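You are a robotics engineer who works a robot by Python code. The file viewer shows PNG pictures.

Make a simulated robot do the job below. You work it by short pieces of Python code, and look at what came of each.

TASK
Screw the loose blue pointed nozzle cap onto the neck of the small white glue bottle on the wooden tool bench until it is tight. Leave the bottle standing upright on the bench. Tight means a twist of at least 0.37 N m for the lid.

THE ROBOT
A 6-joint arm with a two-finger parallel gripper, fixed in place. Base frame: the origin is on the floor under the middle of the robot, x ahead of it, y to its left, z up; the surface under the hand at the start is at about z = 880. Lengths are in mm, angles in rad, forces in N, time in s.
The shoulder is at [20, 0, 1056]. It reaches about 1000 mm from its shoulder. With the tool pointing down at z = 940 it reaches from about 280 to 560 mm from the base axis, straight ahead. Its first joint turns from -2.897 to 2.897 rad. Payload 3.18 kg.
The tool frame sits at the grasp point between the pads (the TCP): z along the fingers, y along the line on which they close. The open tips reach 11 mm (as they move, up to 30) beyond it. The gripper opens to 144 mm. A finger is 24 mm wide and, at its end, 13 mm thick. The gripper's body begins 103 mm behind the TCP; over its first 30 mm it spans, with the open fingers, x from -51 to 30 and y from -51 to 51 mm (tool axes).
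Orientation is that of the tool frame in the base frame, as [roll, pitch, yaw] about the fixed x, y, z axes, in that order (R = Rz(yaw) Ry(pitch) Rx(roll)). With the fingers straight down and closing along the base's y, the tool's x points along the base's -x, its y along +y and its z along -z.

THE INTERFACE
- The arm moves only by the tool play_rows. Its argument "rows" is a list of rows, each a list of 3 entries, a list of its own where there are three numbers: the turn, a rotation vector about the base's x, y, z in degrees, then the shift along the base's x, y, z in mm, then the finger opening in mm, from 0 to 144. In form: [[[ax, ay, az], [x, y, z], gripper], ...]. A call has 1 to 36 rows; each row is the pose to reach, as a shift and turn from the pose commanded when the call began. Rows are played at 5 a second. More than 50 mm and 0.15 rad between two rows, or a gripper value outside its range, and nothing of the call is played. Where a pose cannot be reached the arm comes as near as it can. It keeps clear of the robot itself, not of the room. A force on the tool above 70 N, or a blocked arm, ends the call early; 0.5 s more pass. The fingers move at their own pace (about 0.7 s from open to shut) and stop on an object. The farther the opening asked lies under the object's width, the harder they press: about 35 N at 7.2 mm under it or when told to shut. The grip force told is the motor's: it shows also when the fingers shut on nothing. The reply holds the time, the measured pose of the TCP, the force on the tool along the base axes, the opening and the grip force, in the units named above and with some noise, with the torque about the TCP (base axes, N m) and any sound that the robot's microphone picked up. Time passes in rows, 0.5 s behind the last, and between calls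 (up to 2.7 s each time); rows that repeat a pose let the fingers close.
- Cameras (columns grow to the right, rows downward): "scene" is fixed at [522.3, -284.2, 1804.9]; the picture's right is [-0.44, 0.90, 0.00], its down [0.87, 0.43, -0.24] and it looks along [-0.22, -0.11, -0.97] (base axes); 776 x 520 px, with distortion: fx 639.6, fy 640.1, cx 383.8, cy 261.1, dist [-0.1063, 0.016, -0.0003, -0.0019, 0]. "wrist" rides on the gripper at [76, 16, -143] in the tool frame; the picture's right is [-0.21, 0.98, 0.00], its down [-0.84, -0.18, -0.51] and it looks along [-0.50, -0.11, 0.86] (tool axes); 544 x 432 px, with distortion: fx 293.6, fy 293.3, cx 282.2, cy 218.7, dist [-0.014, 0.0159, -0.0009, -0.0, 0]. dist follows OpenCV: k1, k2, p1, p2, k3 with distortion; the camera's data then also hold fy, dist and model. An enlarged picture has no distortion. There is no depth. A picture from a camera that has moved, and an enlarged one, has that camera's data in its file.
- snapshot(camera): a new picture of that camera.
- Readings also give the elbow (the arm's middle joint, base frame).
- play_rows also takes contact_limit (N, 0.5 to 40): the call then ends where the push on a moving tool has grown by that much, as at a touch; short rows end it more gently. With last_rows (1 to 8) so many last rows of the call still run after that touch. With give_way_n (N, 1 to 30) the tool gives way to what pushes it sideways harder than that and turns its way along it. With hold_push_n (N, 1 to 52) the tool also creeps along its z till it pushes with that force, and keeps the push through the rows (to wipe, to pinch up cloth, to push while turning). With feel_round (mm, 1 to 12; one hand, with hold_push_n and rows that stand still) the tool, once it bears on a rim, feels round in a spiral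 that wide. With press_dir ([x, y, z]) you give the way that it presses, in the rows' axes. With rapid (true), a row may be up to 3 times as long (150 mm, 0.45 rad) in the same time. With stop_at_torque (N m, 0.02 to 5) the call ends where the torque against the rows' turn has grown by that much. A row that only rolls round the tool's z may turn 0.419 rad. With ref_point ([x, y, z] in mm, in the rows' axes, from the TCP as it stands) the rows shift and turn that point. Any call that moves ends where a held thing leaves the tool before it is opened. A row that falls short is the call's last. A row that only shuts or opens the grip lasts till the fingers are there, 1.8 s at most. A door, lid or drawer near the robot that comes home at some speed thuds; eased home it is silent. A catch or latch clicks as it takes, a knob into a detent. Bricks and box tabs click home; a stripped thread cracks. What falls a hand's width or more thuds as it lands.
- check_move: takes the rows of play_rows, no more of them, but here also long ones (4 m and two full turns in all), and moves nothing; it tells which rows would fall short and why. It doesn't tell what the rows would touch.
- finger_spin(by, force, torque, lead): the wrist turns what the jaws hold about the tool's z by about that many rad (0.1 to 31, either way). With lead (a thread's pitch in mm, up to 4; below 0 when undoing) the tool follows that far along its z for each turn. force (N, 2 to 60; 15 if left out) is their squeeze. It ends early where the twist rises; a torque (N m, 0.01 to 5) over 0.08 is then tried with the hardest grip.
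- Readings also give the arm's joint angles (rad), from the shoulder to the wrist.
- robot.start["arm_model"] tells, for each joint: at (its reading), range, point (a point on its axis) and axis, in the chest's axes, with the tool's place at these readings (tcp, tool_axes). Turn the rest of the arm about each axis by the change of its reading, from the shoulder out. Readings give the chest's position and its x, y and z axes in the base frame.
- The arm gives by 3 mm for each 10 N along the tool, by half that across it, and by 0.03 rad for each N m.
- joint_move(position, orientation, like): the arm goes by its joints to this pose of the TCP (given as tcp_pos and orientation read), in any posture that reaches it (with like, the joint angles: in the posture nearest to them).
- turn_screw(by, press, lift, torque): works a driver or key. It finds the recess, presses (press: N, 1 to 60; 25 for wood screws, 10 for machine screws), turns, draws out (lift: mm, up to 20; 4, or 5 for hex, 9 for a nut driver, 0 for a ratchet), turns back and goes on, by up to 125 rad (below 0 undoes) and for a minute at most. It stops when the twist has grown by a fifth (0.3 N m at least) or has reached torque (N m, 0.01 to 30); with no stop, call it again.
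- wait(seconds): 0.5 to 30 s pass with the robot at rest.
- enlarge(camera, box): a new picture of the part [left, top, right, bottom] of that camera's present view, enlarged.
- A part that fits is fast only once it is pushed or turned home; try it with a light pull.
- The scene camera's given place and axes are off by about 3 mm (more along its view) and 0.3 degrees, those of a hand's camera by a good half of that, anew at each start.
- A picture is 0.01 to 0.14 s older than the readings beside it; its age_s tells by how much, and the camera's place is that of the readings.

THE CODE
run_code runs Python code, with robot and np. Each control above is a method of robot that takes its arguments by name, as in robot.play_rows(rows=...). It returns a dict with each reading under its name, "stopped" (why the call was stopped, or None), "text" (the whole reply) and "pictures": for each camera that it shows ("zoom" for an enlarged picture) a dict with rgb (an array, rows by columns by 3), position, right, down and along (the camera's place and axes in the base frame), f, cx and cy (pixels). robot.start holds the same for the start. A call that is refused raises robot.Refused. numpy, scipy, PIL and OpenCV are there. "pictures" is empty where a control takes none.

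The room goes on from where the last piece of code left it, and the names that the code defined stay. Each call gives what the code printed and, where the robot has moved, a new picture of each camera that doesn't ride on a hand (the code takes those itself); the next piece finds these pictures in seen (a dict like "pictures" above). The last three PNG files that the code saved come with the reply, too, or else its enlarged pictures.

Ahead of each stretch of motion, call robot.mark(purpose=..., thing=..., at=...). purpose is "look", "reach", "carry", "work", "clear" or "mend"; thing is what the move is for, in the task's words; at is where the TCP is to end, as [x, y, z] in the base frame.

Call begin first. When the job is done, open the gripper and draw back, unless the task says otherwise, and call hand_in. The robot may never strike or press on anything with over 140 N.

Request:
begin()

```text
The code runs in /workdir/runs/start0.
time: 0.0
tcp_pos: [426.6, -95.2, 956.4]
orientation: [3.141, 0.0, -3.141]
wrist_force: [0.8, -0.5, -0.5]
moment: [0.01, 0.01, 0.03]
gripper_width: 143.6
grip_force: 0.0
joint angles: [0.23, 0.281, 0.0, 2.039, 0.0, 0.822, -0.23]
elbow: [164.4, -34.7, 1422.1]
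chest position: [0.3, -0.3, 1056.0]
chest axes: [[1.0, 0.0, 0.0], [0.0, 1.0, 0.0], [0.0, 0.0, 1.0]]
at 0 s; pictures: scene
```

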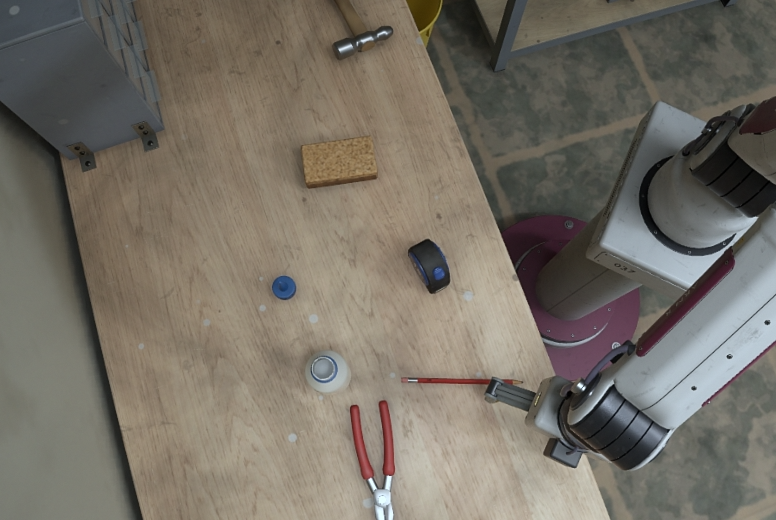

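```python
import numpy as np, cv2
from PIL import Image
print(robot.start.keys())
print(robot.start['text'])
print(robot.start['arm_model'])
p=robot.start['pictures']['scene']
print({k:v for k,v in p.items() if k!='rgb'})
a=robot.enlarge(camera='scene',box=[254,258,314,318])
print(a['text'])
za=a['pictures']['zoom']
print({k:v for k,v in za.items() if k!='rgb'},za['rgb'].shape)
b=robot.enlarge(camera='scene',box=[288,332,368,412])
zb=b['pictures']['zoom']
print({k:v for k,v in zb.items() if k!='rgb'},zb['rgb'].shape)
w=robot.snapshot(camera='wrist'); w0=w['pictures']['wrist']
print({k:v for k,v in w0.items() if k!='rgb'})
Image.fromarray(za['rgb']).save('a.png');Image.fromarray(zb['rgb']).save('b.png');Image.fromarray(w0['rgb']).save('c.png')
```

```text
dict_keys(['stopped', 'text', 'time', 'tcp_pos', 'orientation', 'wrist_force', 'moment', 'gripper_width', 'grip_force', 'joint angles', 'elbow', 'chest position', 'chest axes', 'pictures', 'arm_model'])
time: 0.0
tcp_pos: [426.6, -95.2, 956.4]
orientation: [3.141, 0.0, -3.141]
wrist_force: [0.8, -0.5, -0.5]
moment: [0.01, 0.01, 0.03]
gripper_width: 143.6
grip_force: 0.0
joint angles: [0.23, 0.281, 0.0, 2.039, 0.0, 0.822, -0.23]
elbow: [164.4, -34.7, 1422.1]
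chest position: [0.3, -0.3, 1056.0]
chest axes: [[1.0, 0.0, 0.0], [0.0, 1.0, 0.0], [0.0, 0.0, 1.0]]
{'at': [0.22969, 0.28152, 0.0, 2.03802, 0.0, 0.82205, -0.22986], 'range': [[-2.86234, 2.86234], [-1.46608, 2.05949], [0.0, 0.0], [0.03491, 2.56563], [-2.86234, 2.86234], [-2.00713, 0.95993], [-3.00197, 3.00197]], 'point': [[20.0, 0.0, -168.4], [20.0, 0.0, 0.0], [51.9, -7.5, 113.4], [162.3, -33.3, 367.3], [264.5, -57.1, 322.1], [427.7, -95.3, 166.3], [427.7, -95.3, 96.3]], 'axis': [[0.0, 0.0, -1.0], [0.2276, 0.9737, 0.0], [0.0, 0.0, 0.0], [0.2276, 0.9737, 0.0], [0.7133, -0.1667, -0.6808], [0.2277, 0.9737, 0.0], [0.0, 0.0, -1.0]], 'slides': [False, False, False, False, False, False, False], 'tcp': [427.7, -95.3, -99.7], 'tool_axes': [[-1.0, -0.0001, 0.0], [-0.0001, 1.0, 0.0], [0.0, 0.0, -1.0]]}
{'position': array([ 522.3, -284.2, 1804.9]), 'right': array([-0.4388,  0.8986,  0.    ]), 'down': array([ 0.8718,  0.4258, -0.2421]), 'along': array([-0.2176, -0.1062, -0.9702]), 'f': 639.6, 'cx': 383.8, 'cy': 261.1, 'fy': 640.1, 'dist': array([-0.1063,  0.016 , -0.0003, -0.0019,  0.    ]), 'model': 'radial', 'age_s': 0.108}
8.62 times; it has an f, cx and cy of its own
{'position': array([ 522.3, -284.2, 1804.9]), 'right': array([-0.4388,  0.8986,  0.    ]), 'down': array([ 0.8718,  0.4258, -0.2421]), 'along': array([-0.2176, -0.1062, -0.9702]), 'f': 5514.7, 'cx': 1250.7, 'cy': 26.9, 'age_s': 0.108} (519, 776, 3)
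{'position': array([ 522.3, -284.2, 1804.9]), 'right': array([-0.4388,  0.8986,  0.    ]), 'down': array([ 0.8718,  0.4258, -0.2421]), 'along': array([-0.2176, -0.1062, -0.9702]), 'f': 4100.5, 'cx': 748.0, 'cy': -454.9, 'age_s': 0.108} (519, 776, 3)
{'position': array([ 351.7,  -79.1, 1099.2]), 'right': array([0.2083, 0.9781, 0.0014]), 'down': array([ 0.8423, -0.1801,  0.508 ]), 'along': array([ 0.4972, -0.1046, -0.8613]), 'f': 293.6, 'cx': 282.2, 'cy': 218.7, 'fy': 293.3, 'dist': array([-0.014 ,  0.0159, -0.0009, -0.    ,  0.    ]), 'model': 'radial', 'age_s': 0.035}
at 0 s; pictures: a.png, b.png, c.png
```

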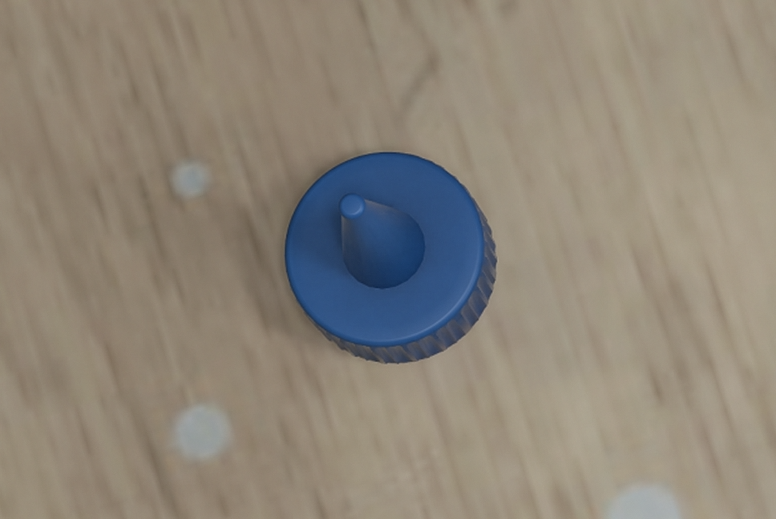

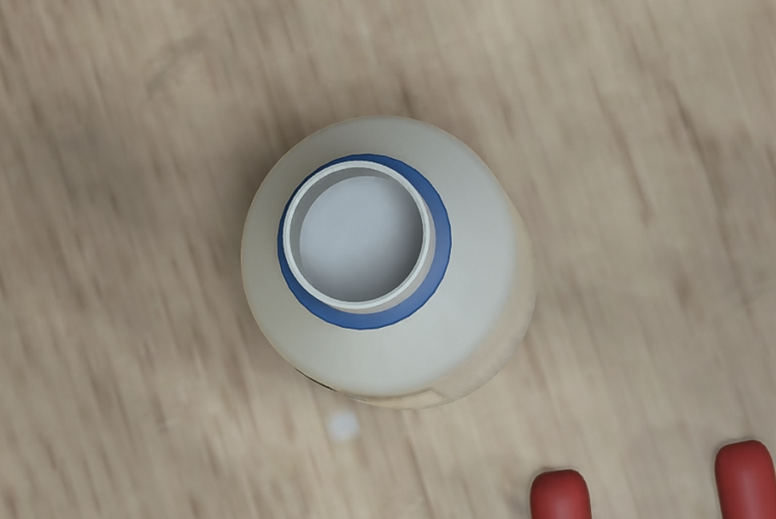

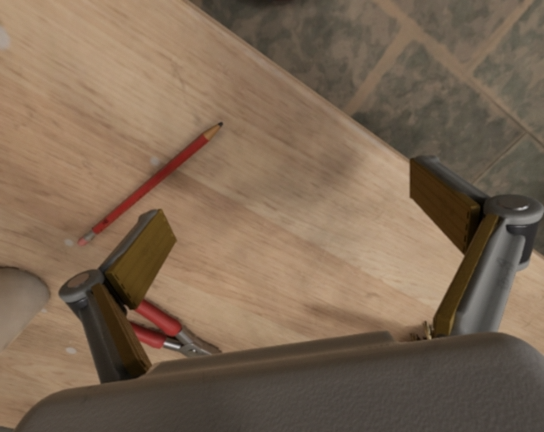

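```python
def ray(p,u,v):
    f=p['f'];fy=p.get('fy',f)
    if 'dist' in p:
        K=np.array([[f,0,p['cx']],[0,fy,p['cy']],[0,0,1]])
        x,y=cv2.undistortPoints(np.array([[[u,v]]],float),K,np.array(p['dist']))[0,0]
    else: x,y=(u-p['cx'])/f,(v-p['cy'])/fy
    d=p['along']+x*p['right']+y*p['down']
    return np.array(p['position'],float),d/np.linalg.norm(d)
def atz(p,u,v,z):
    o,d=ray(p,u,v);return o+d*(z-o[2])/d[2]
def proj(p,X):
    X=np.atleast_2d(X)-p['position']
    c=np.stack([X@p['right'],X@p['down'],X@p['along']],1)
    f=p['f'];fy=p.get('fy',f)
    K=np.array([[f,0,p['cx']],[0,fy,p['cy']],[0,0,1]])
    return cv2.projectPoints(c,np.zeros(3),np.zeros(3),K,np.array(p.get('dist',np.zeros(5)),float))[0][:,0]
def tri(rs):
    A=np.zeros((3,3));b=np.zeros(3)
    for o,d in rs:
        M=np.eye(3)-np.outer(d,d);A+=M;b+=M@o
    X=np.linalg.solve(A,b)
    return X,[np.linalg.norm(np.cross(X-o,d)) for o,d in rs]
np.set_printoptions(precision=3,suppress=True)
S0=p
for z in (880,895,900):print('cap top',z,atz(za,384,249,z), np.linalg.norm(atz(za,286,255,z)-atz(za,483,245,z)))
for z in (920,930,940):print('tip',z,atz(za,351,205,z))
for z in (960,980,1000,1020):print('neck',z,atz(zb,356,235,z),np.linalg.norm(atz(zb,283,235,z)-atz(zb,430,235,z)))
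print('pencil tip',tri([ray(S0,523,382),ray(w0,222,123)]))
print('pencil end',tri([ray(S0,402,380),ray(w0,80,243)]))
print('spot',tri([ray(S0,392,376),ray(w0,69,243)]))
c=robot.enlarge(camera='scene',box=[230,230,540,520])['pictures']['zoom']
Image.fromarray(c['rgb']).save('a.png')
c=robot.enlarge(camera='scene',box=[470,340,620,480])['pictures']['zoom']
Image.fromarray(c['rgb']).save('b.png')
c=robot.enlarge(camera='wrist',box=[0,200,200,400])['pictures']['zoom']
Image.fromarray(c['rgb']).save('c.png')
```

```text
cap top 880 [ 415.151 -501.541  880.   ] 33.69363579128081
cap top 895 [ 416.889 -498.016  895.   ] 33.147193433329505
cap top 900 [ 417.468 -496.841  900.   ] 32.96504598067903
tip 920 [ 415.665 -500.491  920.   ]
tip 930 [ 416.87  -498.047  930.   ]
tip 940 [ 418.075 -495.602  940.   ]
neck 960 [ 498.085 -384.88   960.   ] 29.961910108064917
neck 980 [ 498.659 -382.497  980.   ] 29.252668538457424
neck 1000 [ 499.232 -380.113 1000.   ] 28.54342696885006
neck 1020 [ 499.805 -377.73  1020.   ] 27.834185399242646
pencil tip (array([ 388.749, -129.039,  889.618]), [np.float64(0.5770477544802737), np.float64(0.5770477544802283)])
pencil end (array([ 461.302, -285.098,  886.945]), [np.float64(0.10455162701378658), np.float64(0.10455162701398907)])
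spot (array([ 462.123, -300.398,  881.25 ]), [np.float64(0.16271326105759018), np.float64(0.16271326105755476)])
at 0 s; pictures: a.png, b.png, c.png
```

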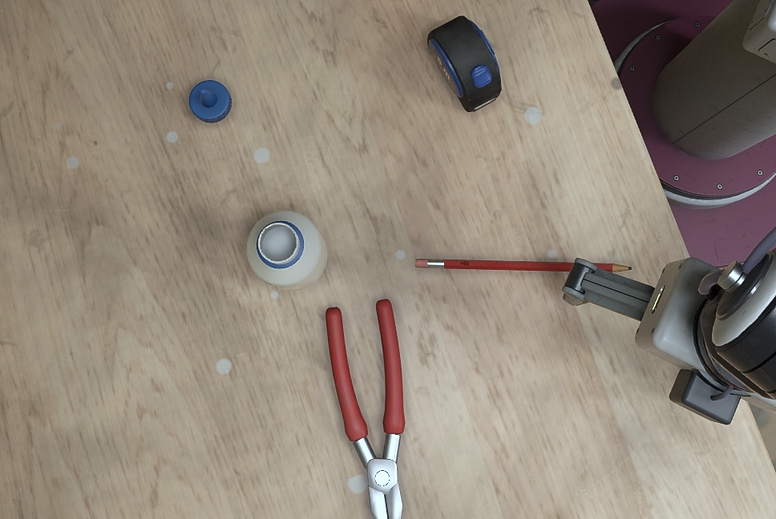

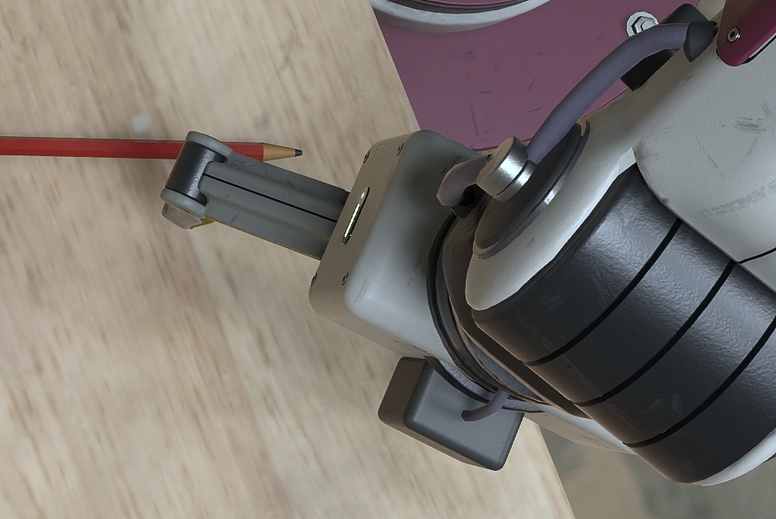

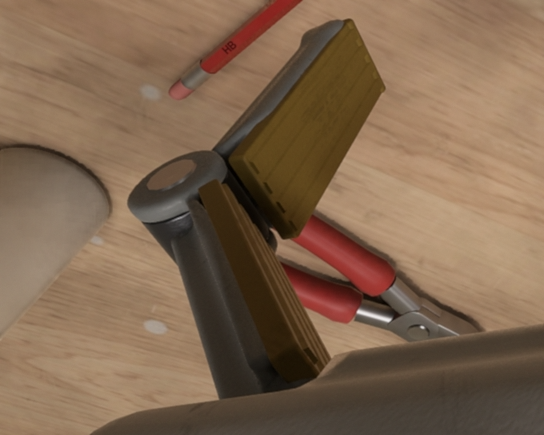

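```python
from scipy.spatial.transform import Rotation as Rot, Slerp
from scipy.optimize import least_squares
M=robot.start['arm_model']
at=np.array(M['at']);rng=np.array(M['range']);PT=np.array(M['point']);AX=np.array(M['axis'])
chest=np.array([0,0,1056.])
def fk(q,full=False):
    R=np.eye(3);t=np.zeros(3);pts=[]
    for i in range(7):
        pts.append(R@PT[i]+t+chest)
        if i==2: continue
        Ri=Rot.from_rotvec(AX[i]/np.linalg.norm(AX[i])*(q[i]-at[i])).as_matrix()
        t=t+R@(PT[i]-Ri@PT[i]);R=R@Ri
    P=R@np.array(M['tcp'])+t+chest;RR=R@np.array(M['tool_axes']).T
    return (P,RR,np.array(pts)) if full else (P,RR)
idx=[0,1,3,4,5,6]
def ik(P,R,q0):
    def f(x):
        q=np.zeros(7);q[idx]=x;p_,r_=fk(q)
        return np.r_[p_-P,300*Rot.from_matrix(r_@R.T).as_rotvec()]
    s=least_squares(f,np.array(q0)[idx]);q=np.zeros(7);q[idx]=s.x
    return q,np.linalg.norm(s.fun)
R0=np.diag([-1.,1,-1])
def Rt(az,th):  # tool leaning th deg, fingers pointing toward azimuth az
    return Rot.from_euler('z',az,degrees=True).as_matrix()@Rot.from_euler('y',-th,degrees=True).as_matrix()@R0
print(Rt(0,30))
def ok(q): return np.all(q[idx]>rng[idx,0]+.0)&np.all(q[idx]<rng[idx,1]-.0)
G=np.array([499.5,-379,1005.]);azb=np.degrees(np.arctan2(G[1],G[0]-20));print(azb)
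for th in (15,20,25,30,35,40,45):
    q=at.copy();last=None
    for d in range(0,181,2):
        R=Rt(azb+d,th);q,e=ik(G-22*R[:,2],R,q)
        if d==0:qc=q.copy()
        if e>.1 or not ok(q):break
        last=(d,q.copy())
    print(th,qc,last)
print(robot.check_move(rows=[[[0,0,0],[0,0,100],144],[[0,0,-38],[73,-284,72],144]])['text'])
for uv in [(407,0),(500,232),(555,375),(610,520)]:print(atz(S0,*uv,882))
```

```text
[[-0.866  0.     0.5  ]
 [ 0.     1.     0.   ]
 [-0.5    0.    -0.866]]
-38.32307955683241
15 [ 0.669  0.477  0.     1.522 -0.     0.881 -0.   ] (30, array([ 0.737,  0.505,  0.   ,  1.474,  0.178,  0.951, -0.68 ]))
20 [ 0.669  0.425  0.     1.631  0.     0.737 -0.   ] (46, array([ 0.799,  0.51 ,  0.   ,  1.49 ,  0.343,  0.957, -1.106]))
25 [ 0.669  0.38   0.     1.734  0.     0.591 -0.   ] (52, array([ 0.846,  0.511,  0.   ,  1.517,  0.475,  0.955, -1.332]))
30 [ 0.669  0.343  0.     1.831  0.     0.444 -0.   ] (54, array([ 0.887,  0.509,  0.   ,  1.558,  0.602,  0.943, -1.489]))
35 [ 0.669  0.313  0.     1.923  0.     0.295 -0.   ] (56, array([ 0.927,  0.516,  0.   ,  1.589,  0.727,  0.953, -1.645]))
40 [ 0.669  0.292  0.     2.01   0.     0.142 -0.001] (56, array([ 0.963,  0.519,  0.   ,  1.635,  0.854,  0.952, -1.774]))
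45 [ 0.669  0.28   0.     2.091 -0.005 -0.015  0.005] (112, array([ 0.937,  1.156,  0.   ,  0.442, -2.478, -1.993,  1.057]))
would fall short: row 1, 2 (row 1: joint 5 at its end (1 is at the shoulder); short by 50.0 mm and 0.0 rad; no clear posture reaches the last pose from here; it does with the tool turned by [-0.157, -0.209, 0.0] rad about the base axes)
[-110.183 -549.013  882.   ]
[ 197.553 -247.252  882.   ]
[358.881 -89.205 882.   ]
[510.57   61.296 882.   ]
at 0 s; pictures: scene
```

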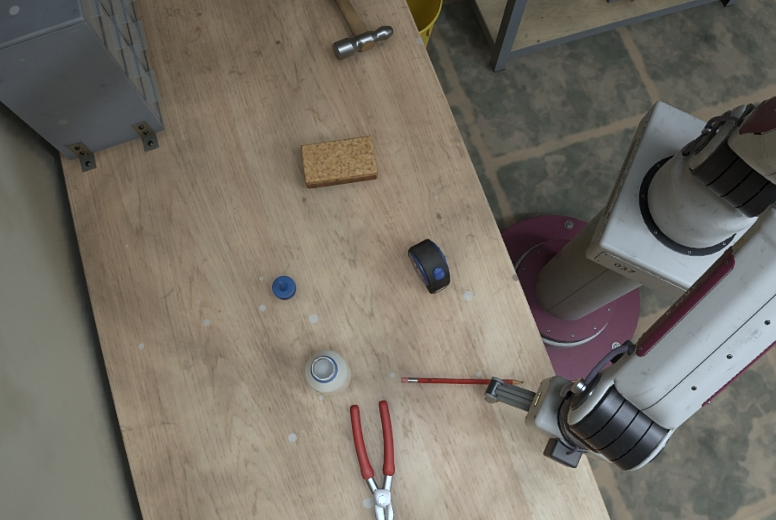

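```python
last=robot.start
def pose(r): return np.array(r['tcp_pos'],float),Rot.from_euler('xyz',r['orientation']).as_matrix()
def u_(az): return np.array([np.cos(np.radians(az)),np.sin(np.radians(az)),0])
def ease(n):
    t=np.arange(1,n+1)/n; return t*t*(3-2*t)
def bez(C,s):
    C=[np.array(c,float) for c in C]
    while len(C)>1: C=[(1-s)*a+s*b for a,b in zip(C[:-1],C[1:])]
    return C[0]
def mkrows(P0,Ra,P1,Rb,n,g0,g1,ctrl=(),gs=1.0):
    rv=Rot.from_matrix(Rb@Ra.T).as_rotvec(degrees=True);rows=[]
    for s in ease(n):
        rows.append([(rv*s).tolist(),(bez([P0,*ctrl,P1],s)-P0).tolist(),float(g0+(g1-g0)*min(1,s*gs))])
    return rows
TH=25
cap=np.array([416.9,-498.0,882.])
Rg=Rt(-30,TH)
Pg=cap-6.4*u_(-30)+[0,0,33.4]
Ppre=Pg-42*Rg[:,2]
P0,Ra=pose(last)
rows=mkrows(P0,Ra,Ppre,Rg,18,144,54,ctrl=[[385,-230,975],[365,-450,1000]],gs=2)
print(Ppre,robot.check_move(rows=rows)['text'])
```

```text
[ 395.986 -485.925  953.465] every row is in reach
at 0 s; pictures: scene
```

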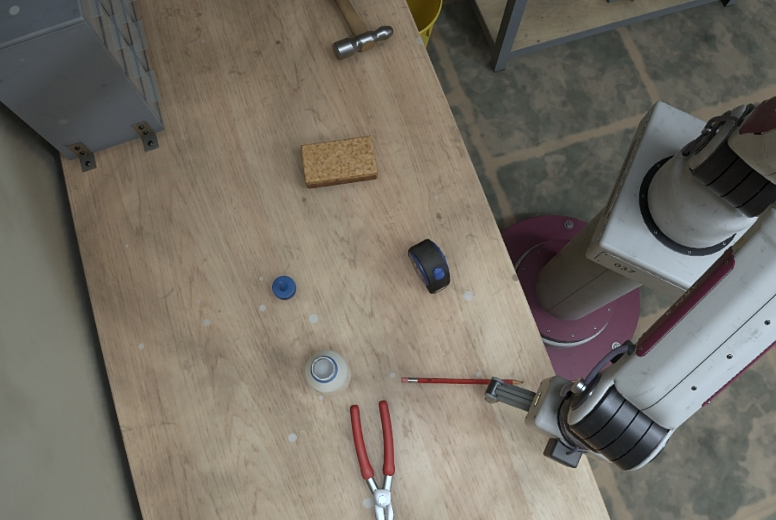

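```python
robot.mark(purpose='reach',thing='blue nozzle cap',at=Pg.tolist())
last=robot.play_rows(rows=rows);print(last['text'])
Pc,Rc=Ppre.copy(),Rg.copy()
w1=robot.snapshot(camera='wrist')['pictures']['wrist']
print(proj(w1,[cap,cap+[0,0,15],cap+[0,0,48]]))
z1=robot.enlarge(camera='wrist',box=[192,110,372,254])['pictures']['zoom']
Image.fromarray(w1['rgb']).resize((1088,864),Image.LANCZOS).save('a.png');Image.fromarray(z1['rgb']).resize((1088,z1['rgb'].shape[0]*2),Image.LANCZOS).save('b.png')
r1=last
```

```text
time: 4.0
tcp_pos: [396.9, -486.4, 953.7]
orientation: [-3.139, 0.437, 2.619]
wrist_force: [0.8, -0.8, 0.4]
moment: [-0.02, -0.01, 0.02]
gripper_width: 53.7
grip_force: 0.1
joint angles: [0.993, 0.522, 0.0, 1.737, 0.391, 0.522, -0.775]
elbow: [148.7, -192.5, 1378.2]
joints allow a turn about the tool's z of: [3.665, -2.269]
chest position: [0.3, -0.3, 1056.0]
chest axes: [[1.0, 0.0, 0.0], [0.0, 1.0, 0.0], [0.0, 0.0, 1.0]]
[[280.18  148.798]
 [281.869 162.84 ]
 [286.108 198.105]]
at 4 s; pictures: scene, a.png, b.png
```

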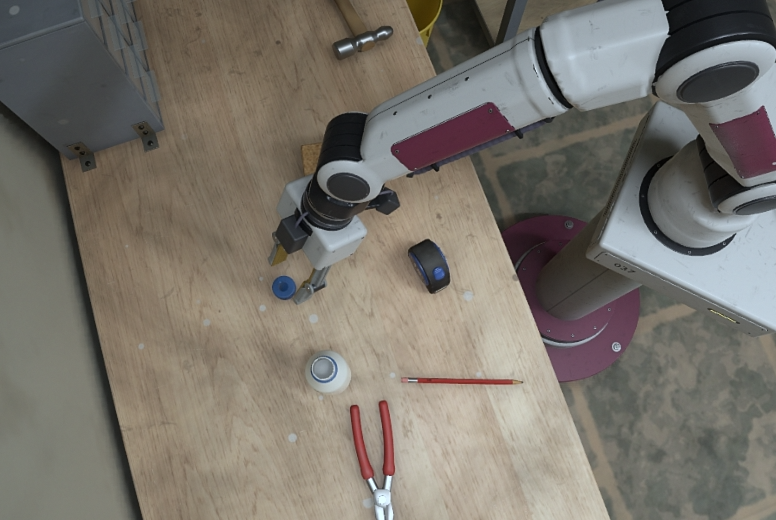

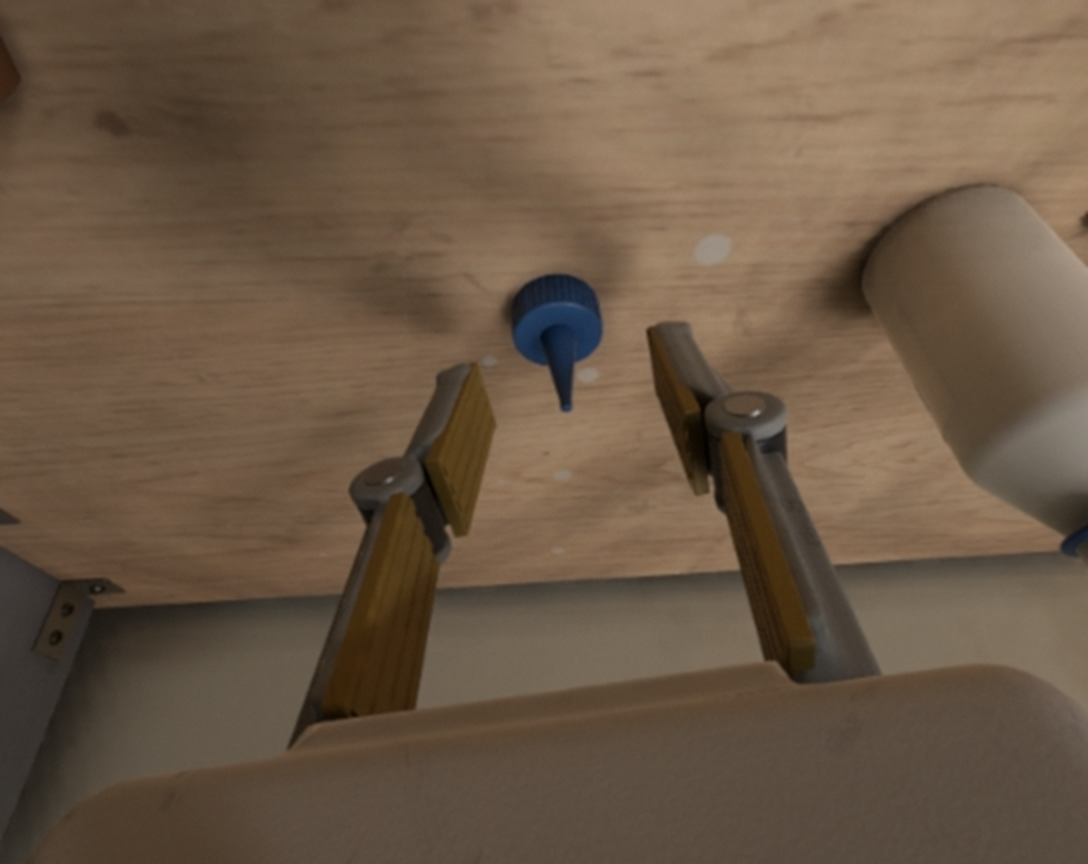

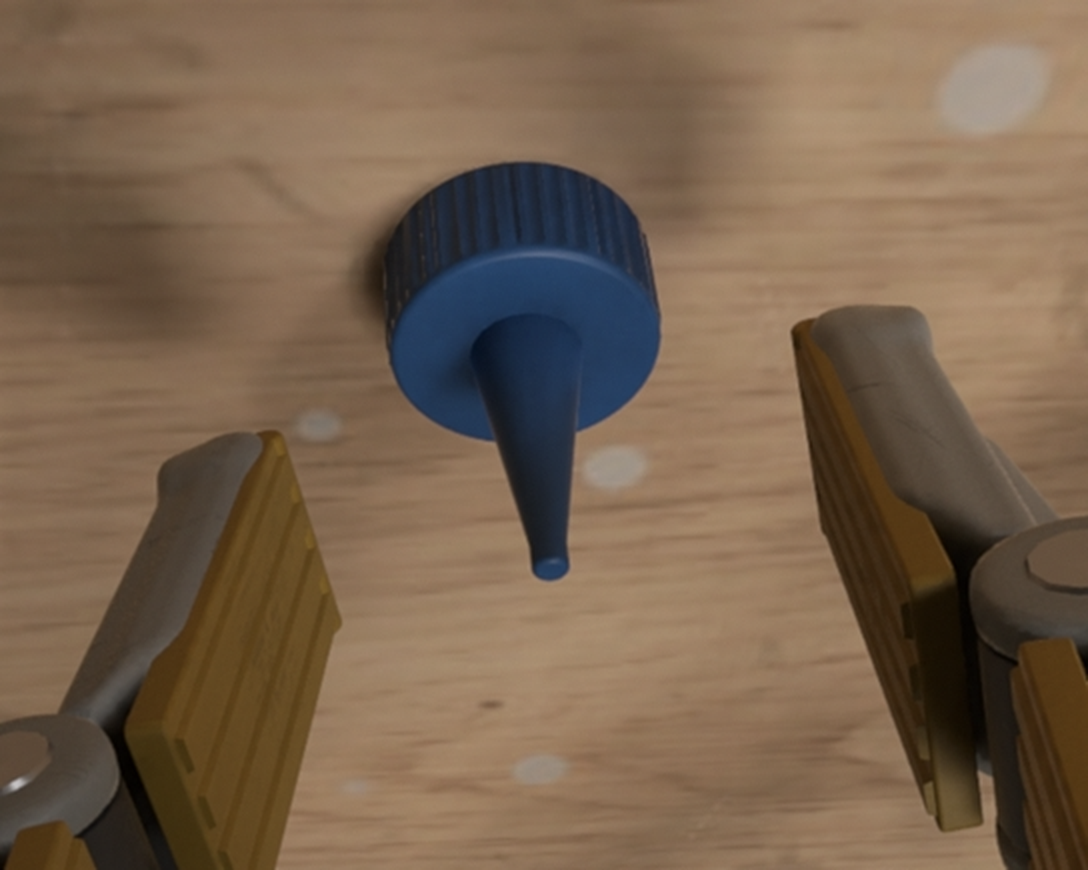

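```python
h=lambda u,v:((u+.5)/2-.5,(v+.5)/2-.5)
print('tip',tri([ray(za,351.5,205.5),ray(z1,*h(550,569))]))
print('top',tri([ray(za,384.5,249),ray(z1,*h(526,351))]))
print('spot1',tri([ray(za,189,179),ray(z1,*h(319,426))]))
print('spot2',tri([ray(za,201,432),ray(z1,*h(615,467))]))
print('spot3',tri([ray(S0,313.3,318.3),ray(z1,*h(993,90))]))
P1,R1=pose(r1)
def totool(p,u,v,y,P,R):
    o,d=ray(p,u,v);o=R.T@(o-P);d=R.T@d
    return o+d*(y-o[1])/d[1]
for uv in [(281,433),(342,626),(166,728)]:print('L',totool(z1,*h(*uv),-26.85,P1,R1))
for uv in [(792,329),(821,531),(913,590),(942,830)]:print('R',totool(z1,*h(*uv),26.85,P1,R1))
print('L',totool(w1,*h(469,533),-26.85,P1,R1))
for uv in [(161,209),(176,239),(133,308)]:print('Lopen',totool(w0,*uv,-71.8,*pose(robot.start)))
zs=robot.enlarge(camera='scene',box=[240,220,350,320])['pictures']['zoom']
def draw(p,curves,sc=2,name='a.png'):
    im=cv2.resize(np.ascontiguousarray(p['rgb']),None,fx=sc,fy=sc,interpolation=cv2.INTER_CUBIC)
    cols=[(255,0,0),(0,255,0),(255,255,0),(0,255,255),(255,0,255)]
    for i,c in enumerate(curves):
        for q in (proj(p,c)+.5)*sc-.5:
            if np.all(np.abs(q)<5000):cv2.circle(im,(int(round(q[0])),int(round(q[1]))),1,cols[i%5],-1)
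    Image.fromarray(im).save(name)
def circ(c,r,n=60):
    a=np.linspace(0,2*np.pi,n,endpoint=False);return np.array(c)+r*np.stack([np.cos(a),np.sin(a),0*a],1)
tips=[np.array([P1+R1@np.array([x,s*26.85,28]) for x in np.linspace(-12,12,9)]) for s in(-1,1)]
draw(zs,tips,1.5,'a.png')
z1b=robot.enlarge(camera='wrist',box=[330,80,544,300])['pictures']['zoom']
draw(z1b,[],2,'b.png')
```

```text
tip (array([ 416.566, -498.726,  933.803]), [np.float64(1.8313278564526676), np.float64(1.8313278564524462)])
top (array([ 416.702, -498.577,  900.628]), [np.float64(2.0485125977301166), np.float64(2.048512597730151)])
spot1 (array([ 418.916, -537.126,  886.147]), [np.float64(1.532794724575578), np.float64(1.5327947245755507)])
spot2 (array([ 456.401, -515.072,  884.586]), [np.float64(1.8143337112979492), np.float64(1.8143337112977804)])
spot3 (array([ 437.508, -442.006,  883.461]), [np.float64(2.3831275539577086), np.float64(2.383127553957686)])
L [  8.186 -26.85   28.31 ]
L [-15.738 -26.85   28.676]
L [ 10.729 -26.85  -32.485]
R [ 9.366 26.85  25.715]
R [-14.434  26.85   27.367]
R [ 19.701  26.85  -47.896]
R [  1.126  26.85  -47.739]
L [-11.66  -26.85  -30.951]
Lopen [  7.991 -71.8    10.64 ]
Lopen [-14.565 -71.8    11.21 ]
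Lopen [-11.66  -71.8   -48.491]
at 4 s; pictures: a.png, b.png
```

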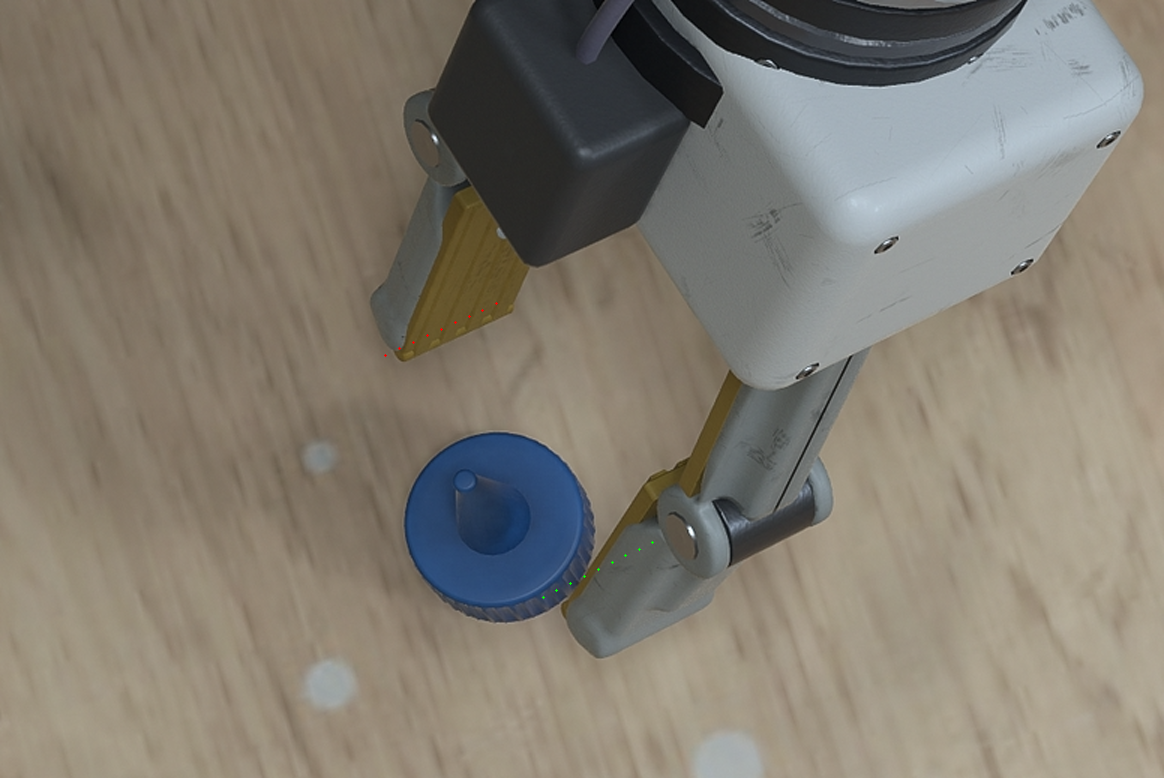

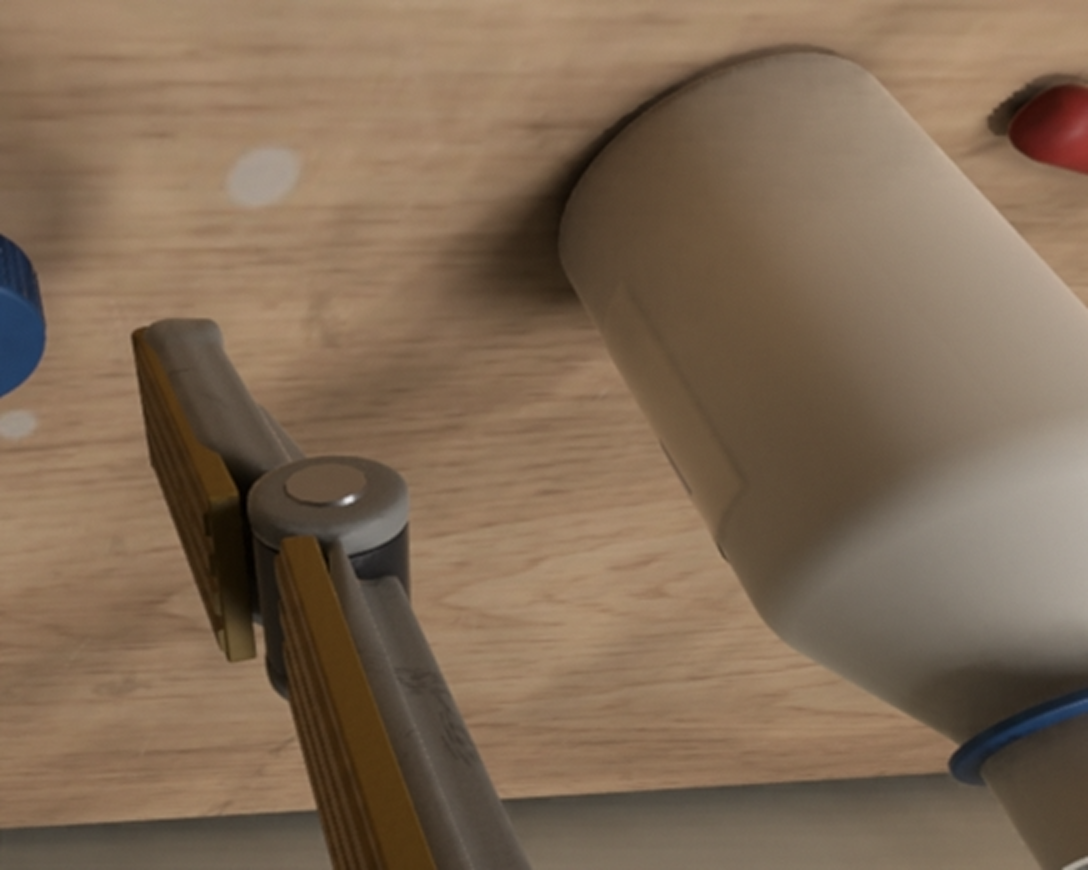

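```python
def ortho(p,x0,y0,n,res,z):
    xs,ys=np.meshgrid(x0+res*np.arange(n),y0+res*np.arange(n))
    X=np.stack([xs.ravel(),ys.ravel(),np.full(xs.size,z)],1)
    uv=proj(p,X).reshape(n,n,2).astype(np.float32)
    g=cv2.cvtColor(np.ascontiguousarray(p['rgb']),cv2.COLOR_RGB2GRAY).astype(np.float32)
    im=cv2.remap(g,uv[...,0],uv[...,1],cv2.INTER_LINEAR,borderValue=0)
    return im
def hp(im): return cv2.GaussianBlur(im,(0,0),1.5)/(cv2.GaussianBlur(im,(0,0),8)+5)
def match(pa,pb,x0,y0,n=600,res=.5,z=883,w=36,s=22,thr=.6):
    A=ortho(pa,x0,y0,n,res,z);B=ortho(pb,x0,y0,n,res,z);a=hp(A);b=hp(B);out=[]
    for i in range(w+s,n-w-s,40):
        for j in range(w+s,n-w-s,40):
            if A[i-w:i+w+1,j-w:j+w+1].min()<60 or B[i-w-s:i+w+s+1,j-w-s:j+w+s+1].min()<50:continue
            c=cv2.matchTemplate(b[i-w-s:i+w+s+1,j-w-s:j+w+s+1],a[i-w:i+w+1,j-w:j+w+1],cv2.TM_CCOEFF_NORMED)
            _,m,_,l=cv2.minMaxLoc(c)
            if m>thr and 0<l[0]<2*s and 0<l[1]<2*s:
                Xa=np.array([x0+res*j,y0+res*i,z]);Xb=Xa+res*np.array([l[0]-s,l[1]-s,0])
                out.append((proj(pa,Xa)[0],proj(pb,Xb)[0],Xa,Xb-Xa,m))
    return out
zs2=robot.enlarge(camera='scene',box=[170,190,440,400])['pictures']['zoom']
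zs3=robot.enlarge(camera='scene',box=[340,260,620,520])['pictures']['zoom']
m1=match(zs2,w1,270,-640);m0=match(zs3,w0,270,-340)
for m in (m1,m0):
    print(len(m))
    for k in m:print(k[2][:2],k[3][:2],round(k[4],2))
zf=robot.enlarge(camera='scene',box=[258,245,328,310])['pictures']['zoom']
draw(zf,[],1.5,'a.png')
```

```text
22
[ 339. -611.] [ 2.5 -5. ] 0.91
[ 359. -611.] [ 2.5 -4.5] 0.91
[ 379. -611.] [ 2.5 -4. ] 0.94
[ 519. -611.] [ 1. -3.] 0.74
[ 539. -611.] [ 0.5 -3. ] 0.68
[ 319. -591.] [ 2.5 -5. ] 0.61
[ 339. -591.] [ 2.5 -5. ] 0.91
[ 359. -591.] [ 2. -5.] 0.9
[ 379. -591.] [ 2.  -4.5] 0.93
[ 499. -591.] [ 1. -3.] 0.78
[ 519. -591.] [ 0.5 -3. ] 0.84
[ 539. -591.] [ 0.5 -3. ] 0.76
[ 379. -571.] [ 2.  -4.5] 0.91
[ 499. -571.] [ 0.5 -3.5] 0.9
[ 519. -571.] [ 0.5 -3. ] 0.9
[ 539. -571.] [ 0. -3.] 0.87
[ 499. -551.] [ 0.5 -3.5] 0.91
[ 439. -451.] [ 0. -5.] 0.86
[ 499. -451.] [-0.5 -4. ] 0.79
[ 419. -431.] [ 0.  -5.5] 0.96
[ 439. -431.] [ 0. -5.] 0.97
[ 439. -411.] [-0.5 -5.5] 0.95
59
[ 459. -311.] [0.  2.5] 0.91
[ 439. -291.] [1. 1.] 0.65
[ 379. -251.] [1.  0.5] 0.95
[ 399. -251.] [0.5 0.5] 0.93
[ 359. -231.] [1. 0.] 0.96
[ 379. -231.] [0.5 0. ] 0.94
[ 399. -231.] [0.5 0.5] 0.92
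[ 339. -211.] [ 1.  -0.5] 0.97
[ 359. -211.] [1. 0.] 0.96
[ 379. -211.] [0.5 0. ] 0.95
[ 539. -211.] [-2.5  1. ] 0.9
[ 339. -191.] [ 1. -1.] 0.93
[ 359. -191.] [ 1.  -0.5] 0.94
[ 379. -191.] [ 0.5 -0.5] 0.94
[ 519. -191.] [-2.  1.] 0.9
[ 539. -191.] [-2.5  1. ] 0.91
[ 359. -171.] [ 0.5 -1. ] 0.91
[ 379. -171.] [-0.5 -1. ] 0.9
[ 459. -171.] [-1.  0.] 0.85
[ 479. -171.] [-1.5  0. ] 0.8
[ 499. -171.] [-2.   0.5] 0.86
[ 519. -171.] [-2.5  0.5] 0.9
[ 539. -171.] [-2.5  1. ] 0.91
[ 359. -151.] [ 0.5 -1.5] 0.96
[ 439. -151.] [-1.  -0.5] 0.91
[ 459. -151.] [-1.5 -0.5] 0.89
[ 479. -151.] [-1.5  0. ] 0.88
[ 499. -151.] [-2.  0.] 0.91
[ 519. -151.] [-2.5  0. ] 0.9
[ 539. -151.] [-3.   0.5] 0.87
[ 359. -131.] [ 0. -2.] 0.91
[ 439. -131.] [-1.5 -1. ] 0.86
[ 459. -131.] [-1.5 -0.5] 0.88
[ 479. -131.] [-2. -1.] 0.9
[ 499. -131.] [-2.5 -0.5] 0.91
[ 519. -131.] [-2.5  0. ] 0.92
[ 539. -131.] [-3.  0.] 0.85
[ 439. -111.] [-1.5 -1.5] 0.77
[ 459. -111.] [-2. -1.] 0.87
[ 479. -111.] [-2. -1.] 0.94
[ 499. -111.] [-2.5 -1. ] 0.94
[ 519. -111.] [-3.  -0.5] 0.94
[ 539. -111.] [-3.5 -0.5] 0.93
[399. -91.] [-1. -2.] 0.93
[419. -91.] [-1.5 -2. ] 0.95
[439. -91.] [-1.5 -2. ] 0.87
[459. -91.] [-2.  -1.5] 0.86
[479. -91.] [-2. -1.] 0.9
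[499. -91.] [-2.5 -1. ] 0.95
[519. -91.] [-3. -1.] 0.96
[539. -91.] [-3.5 -1. ] 0.94
[399. -71.] [-2.5 -0.5] 0.81
[419. -71.] [-1.5 -2.5] 0.93
[439. -71.] [-2.  -2.5] 0.91
[459. -71.] [-2. -2.] 0.87
[479. -71.] [-2.5 -1.5] 0.87
[499. -71.] [-3.  -1.5] 0.94
[519. -71.] [-3.5 -1.5] 0.96
[539. -71.] [-3.5 -1. ] 0.95
at 4 s; pictures: a.png
```

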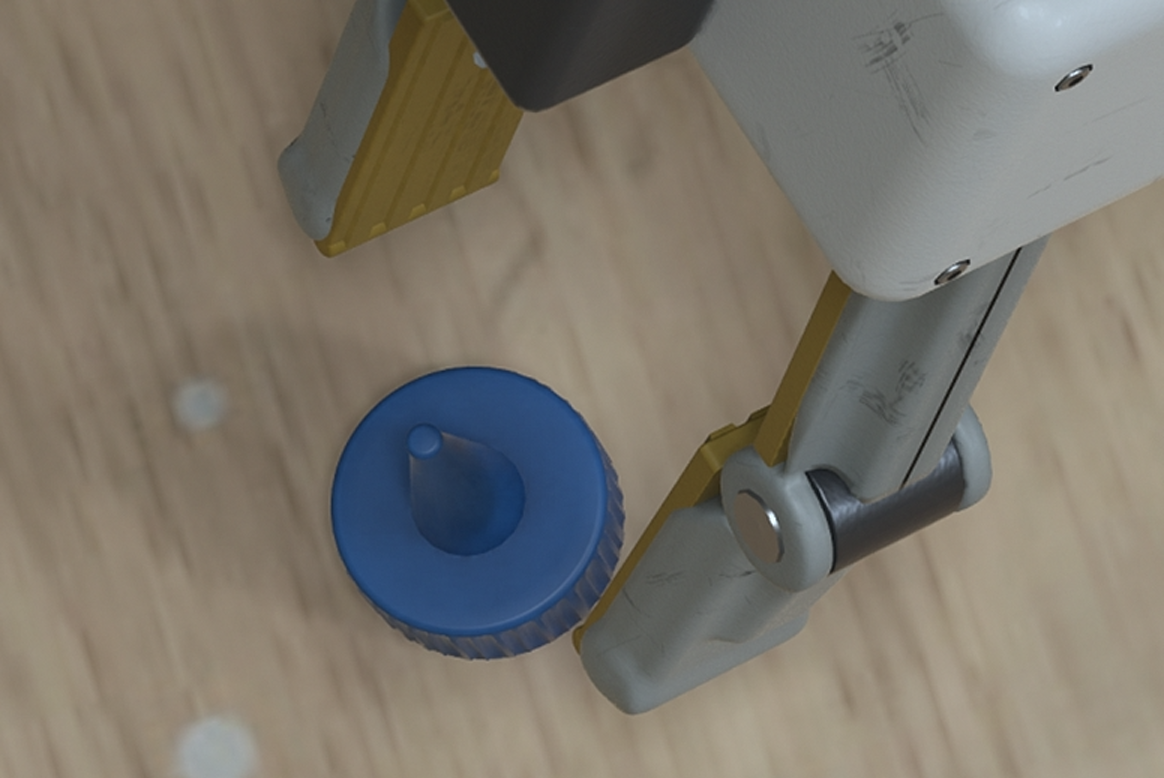

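```python
def corr(p,e):
    C=np.stack([p['right'],p['down'],p['along']],1)
    q=dict(p);q['position']=p['position']+C@e[:3]
    C2=C@Rot.from_rotvec(np.radians(e[3:6])).as_matrix()
    q['right'],q['down'],q['along']=C2.T
    return q
hs=lambda u,v,s:((u+.5)/s-.5,(v+.5)/s-.5)
Ps,Rs=pose(robot.start)
def res(x,v=False):
    es,ew,zt,T,hw,dy,T0=x[:6],x[6:12],x[12],x[13],x[14],x[15],x[16]
    r=[es/np.array([3,3,5,.3,.3,.3]),ew/np.array([1.8,1.8,3,.18,.18,.18]),[(T-28.3)/1,(hw-11.8)/.5,dy/.5,(T0-11)/.5]]
    for m,a,b in((m1,zs2,w1),(m0,zs3,w0)):
        a=corr(a,es);b=corr(b,ew)
        d=np.array([(atz(a,*k[0],zt)-atz(b,*k[1],zt))[:2] for k in m if k[4]>.75])
        if v:print(d.mean(0),d.std(0))
        r.append(d.ravel()/(.25*np.sqrt(len(d))))
    y=26.85+dy
    zz=corr(z1,ew);ff=corr(zf,es)
    for uv,X in [((281,433),(hw,-y,T)),((342,626),(-hw,-y,T)),((792,327),(hw,y,T)),((821,531),(-hw,y,T))]:
        d=proj(zz,P1+R1@X)[0]-h(*uv);r.append(d/2)
        if v:print(d)
    for uv,X in [((500,181),(hw,-y,T)),((328,259),(-hw,-y,T)),((571,636),(-hw,y,T))]:
        d=proj(ff,P1+R1@X)[0]-hs(*uv,1.5);r.append(d/2.5)
        if v:print(d)
    for uv,X in [((161,208),(hw,-71.8-dy,T0)),((176.5,239),(-hw,-71.8-dy,T0)),((410,158),(hw,71.8+dy,T0)),((410,196),(-hw,71.8+dy,T0))]:
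        d=proj(corr(w0,ew),Ps+Rs@X)[0]-uv;r.append(d/1.5)
        if v:print(d)
    return np.concatenate(r)
s=least_squares(res,np.r_[np.zeros(12),883,28.3,12,0,11]);res(s.x,True);print(s.x,s.cost)
print(np.sqrt(np.diag(np.linalg.inv(s.jac.T@s.jac))))
ES,EW,ZT=s.x[:6],s.x[6:12],s.x[12]
cs=lambda p:corr(p,ES);cw=lambda p:corr(p,EW)
print('tip',tri([ray(cs(za),351.5,205.5),ray(cw(z1),*h(550,569))]))
ct,_=tri([ray(cs(za),384.5,249),ray(cw(z1),*h(526,351))]);print('top',ct,_)
draw(cw(z1),[circ(ct,16.6),circ([*ct[:2],ZT],16.9)],2,'a.png')
draw(cs(zf),[circ(ct,16.6),circ([*ct[:2],ZT],16.9)],1.5,'b.png')
```

```text
[-0.077  0.08 ] [0.182 0.195]
[ 0.043 -0.053] [0.297 0.342]
[ 0.068 -1.143]
[-0.14  -1.149]
[ 1.103 -0.142]
[2.065 0.467]
[-0.625 -0.009]
[ 1.317 -0.59 ]
[0.035 0.232]
[0.393 0.054]
[0.329 1.005]
[-2.353  1.012]
[-2.395  1.178]
[  0.295  -0.617  -1.146   0.136  -0.22   -0.415  -0.692  -2.454  -2.329
   0.051  -0.094   0.104 879.306  28.083  11.872   0.242  10.885] 10.131900045953715
[2.337 2.327 0.893 0.146 0.145 0.062 0.505 0.5   0.685 0.119 0.13  0.085
 0.748 0.689 0.161 0.167 0.462]
tip (array([ 416.753, -501.813,  929.423]), [np.float64(0.06337377543025417), np.float64(0.06337377543032907)])
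top [ 416.755 -501.72   895.328] [np.float64(0.10685018503539434), np.float64(0.10685018503547593)]
at 4 s; pictures: a.png, b.png
```

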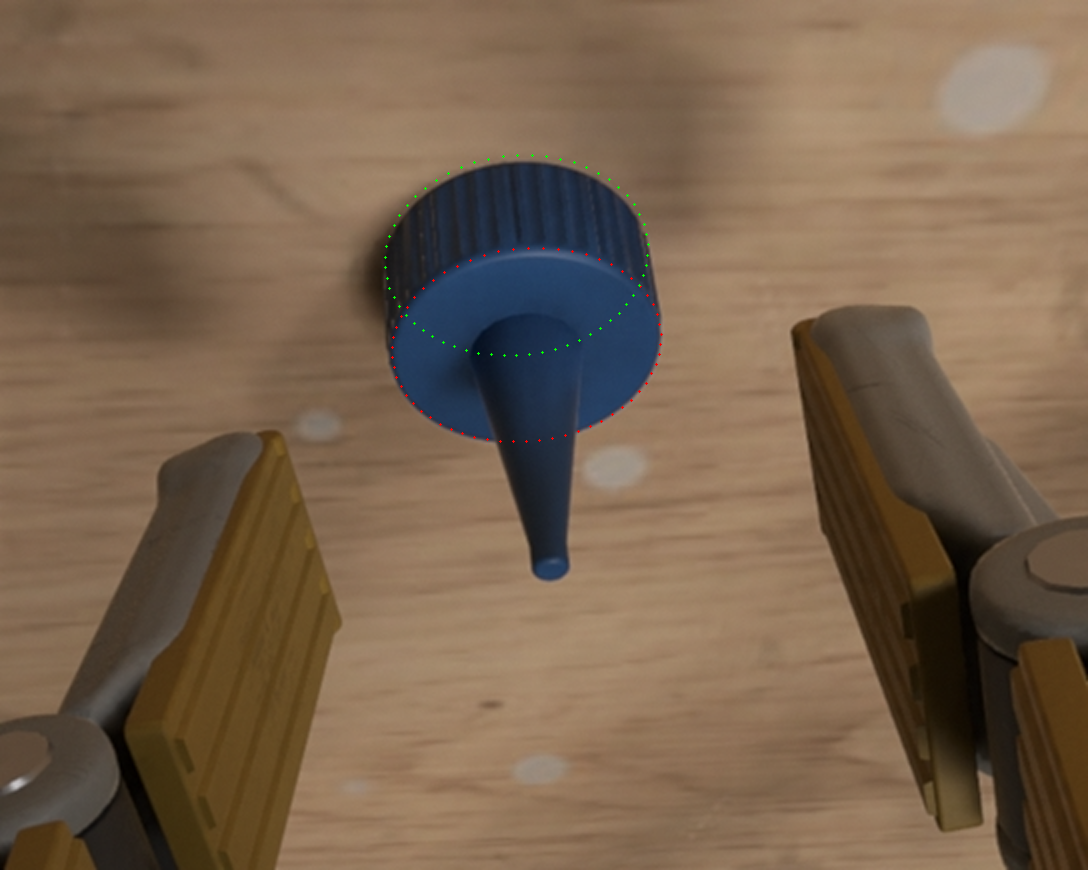

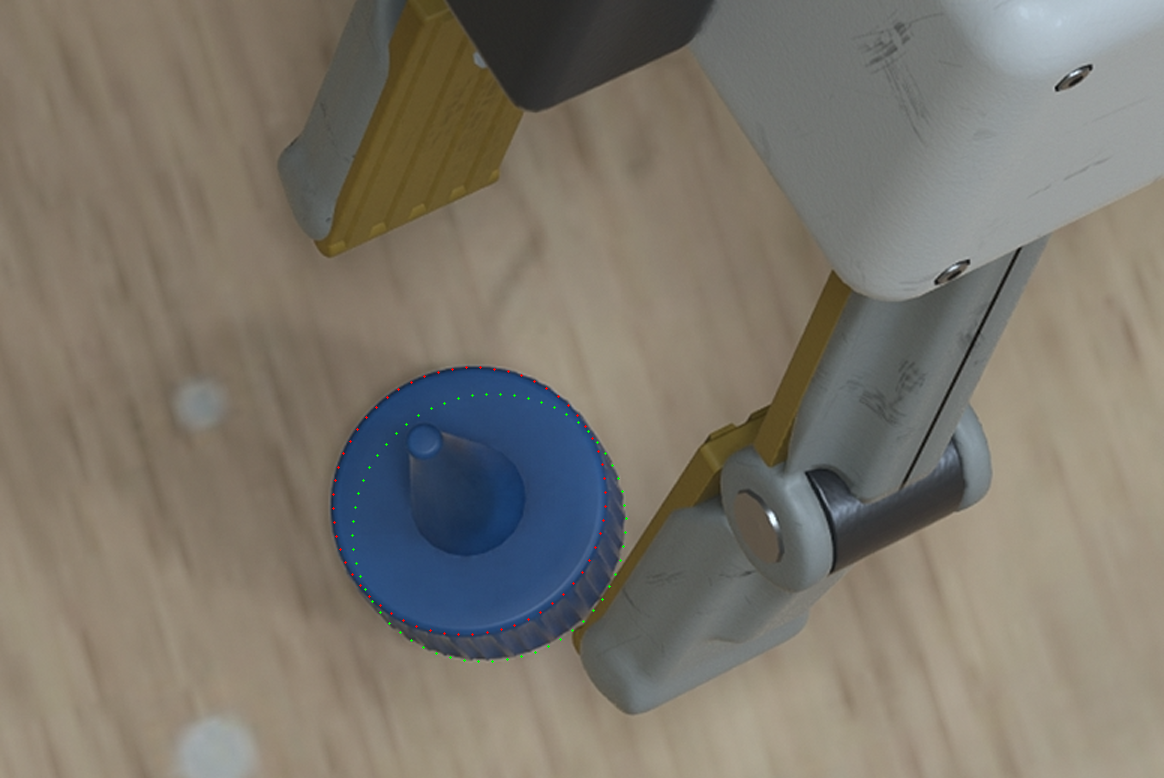

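```python
zb2=robot.enlarge(camera='scene',box=[300,344,356,400])['pictures']['zoom']
z1c=robot.enlarge(camera='wrist',box=[464,240,544,304])['pictures']['zoom']
draw(zb2,[],1.5,'a.png');draw(z1c,[],2,'b.png')
```

```text
at 4 s; pictures: a.png, b.png
```

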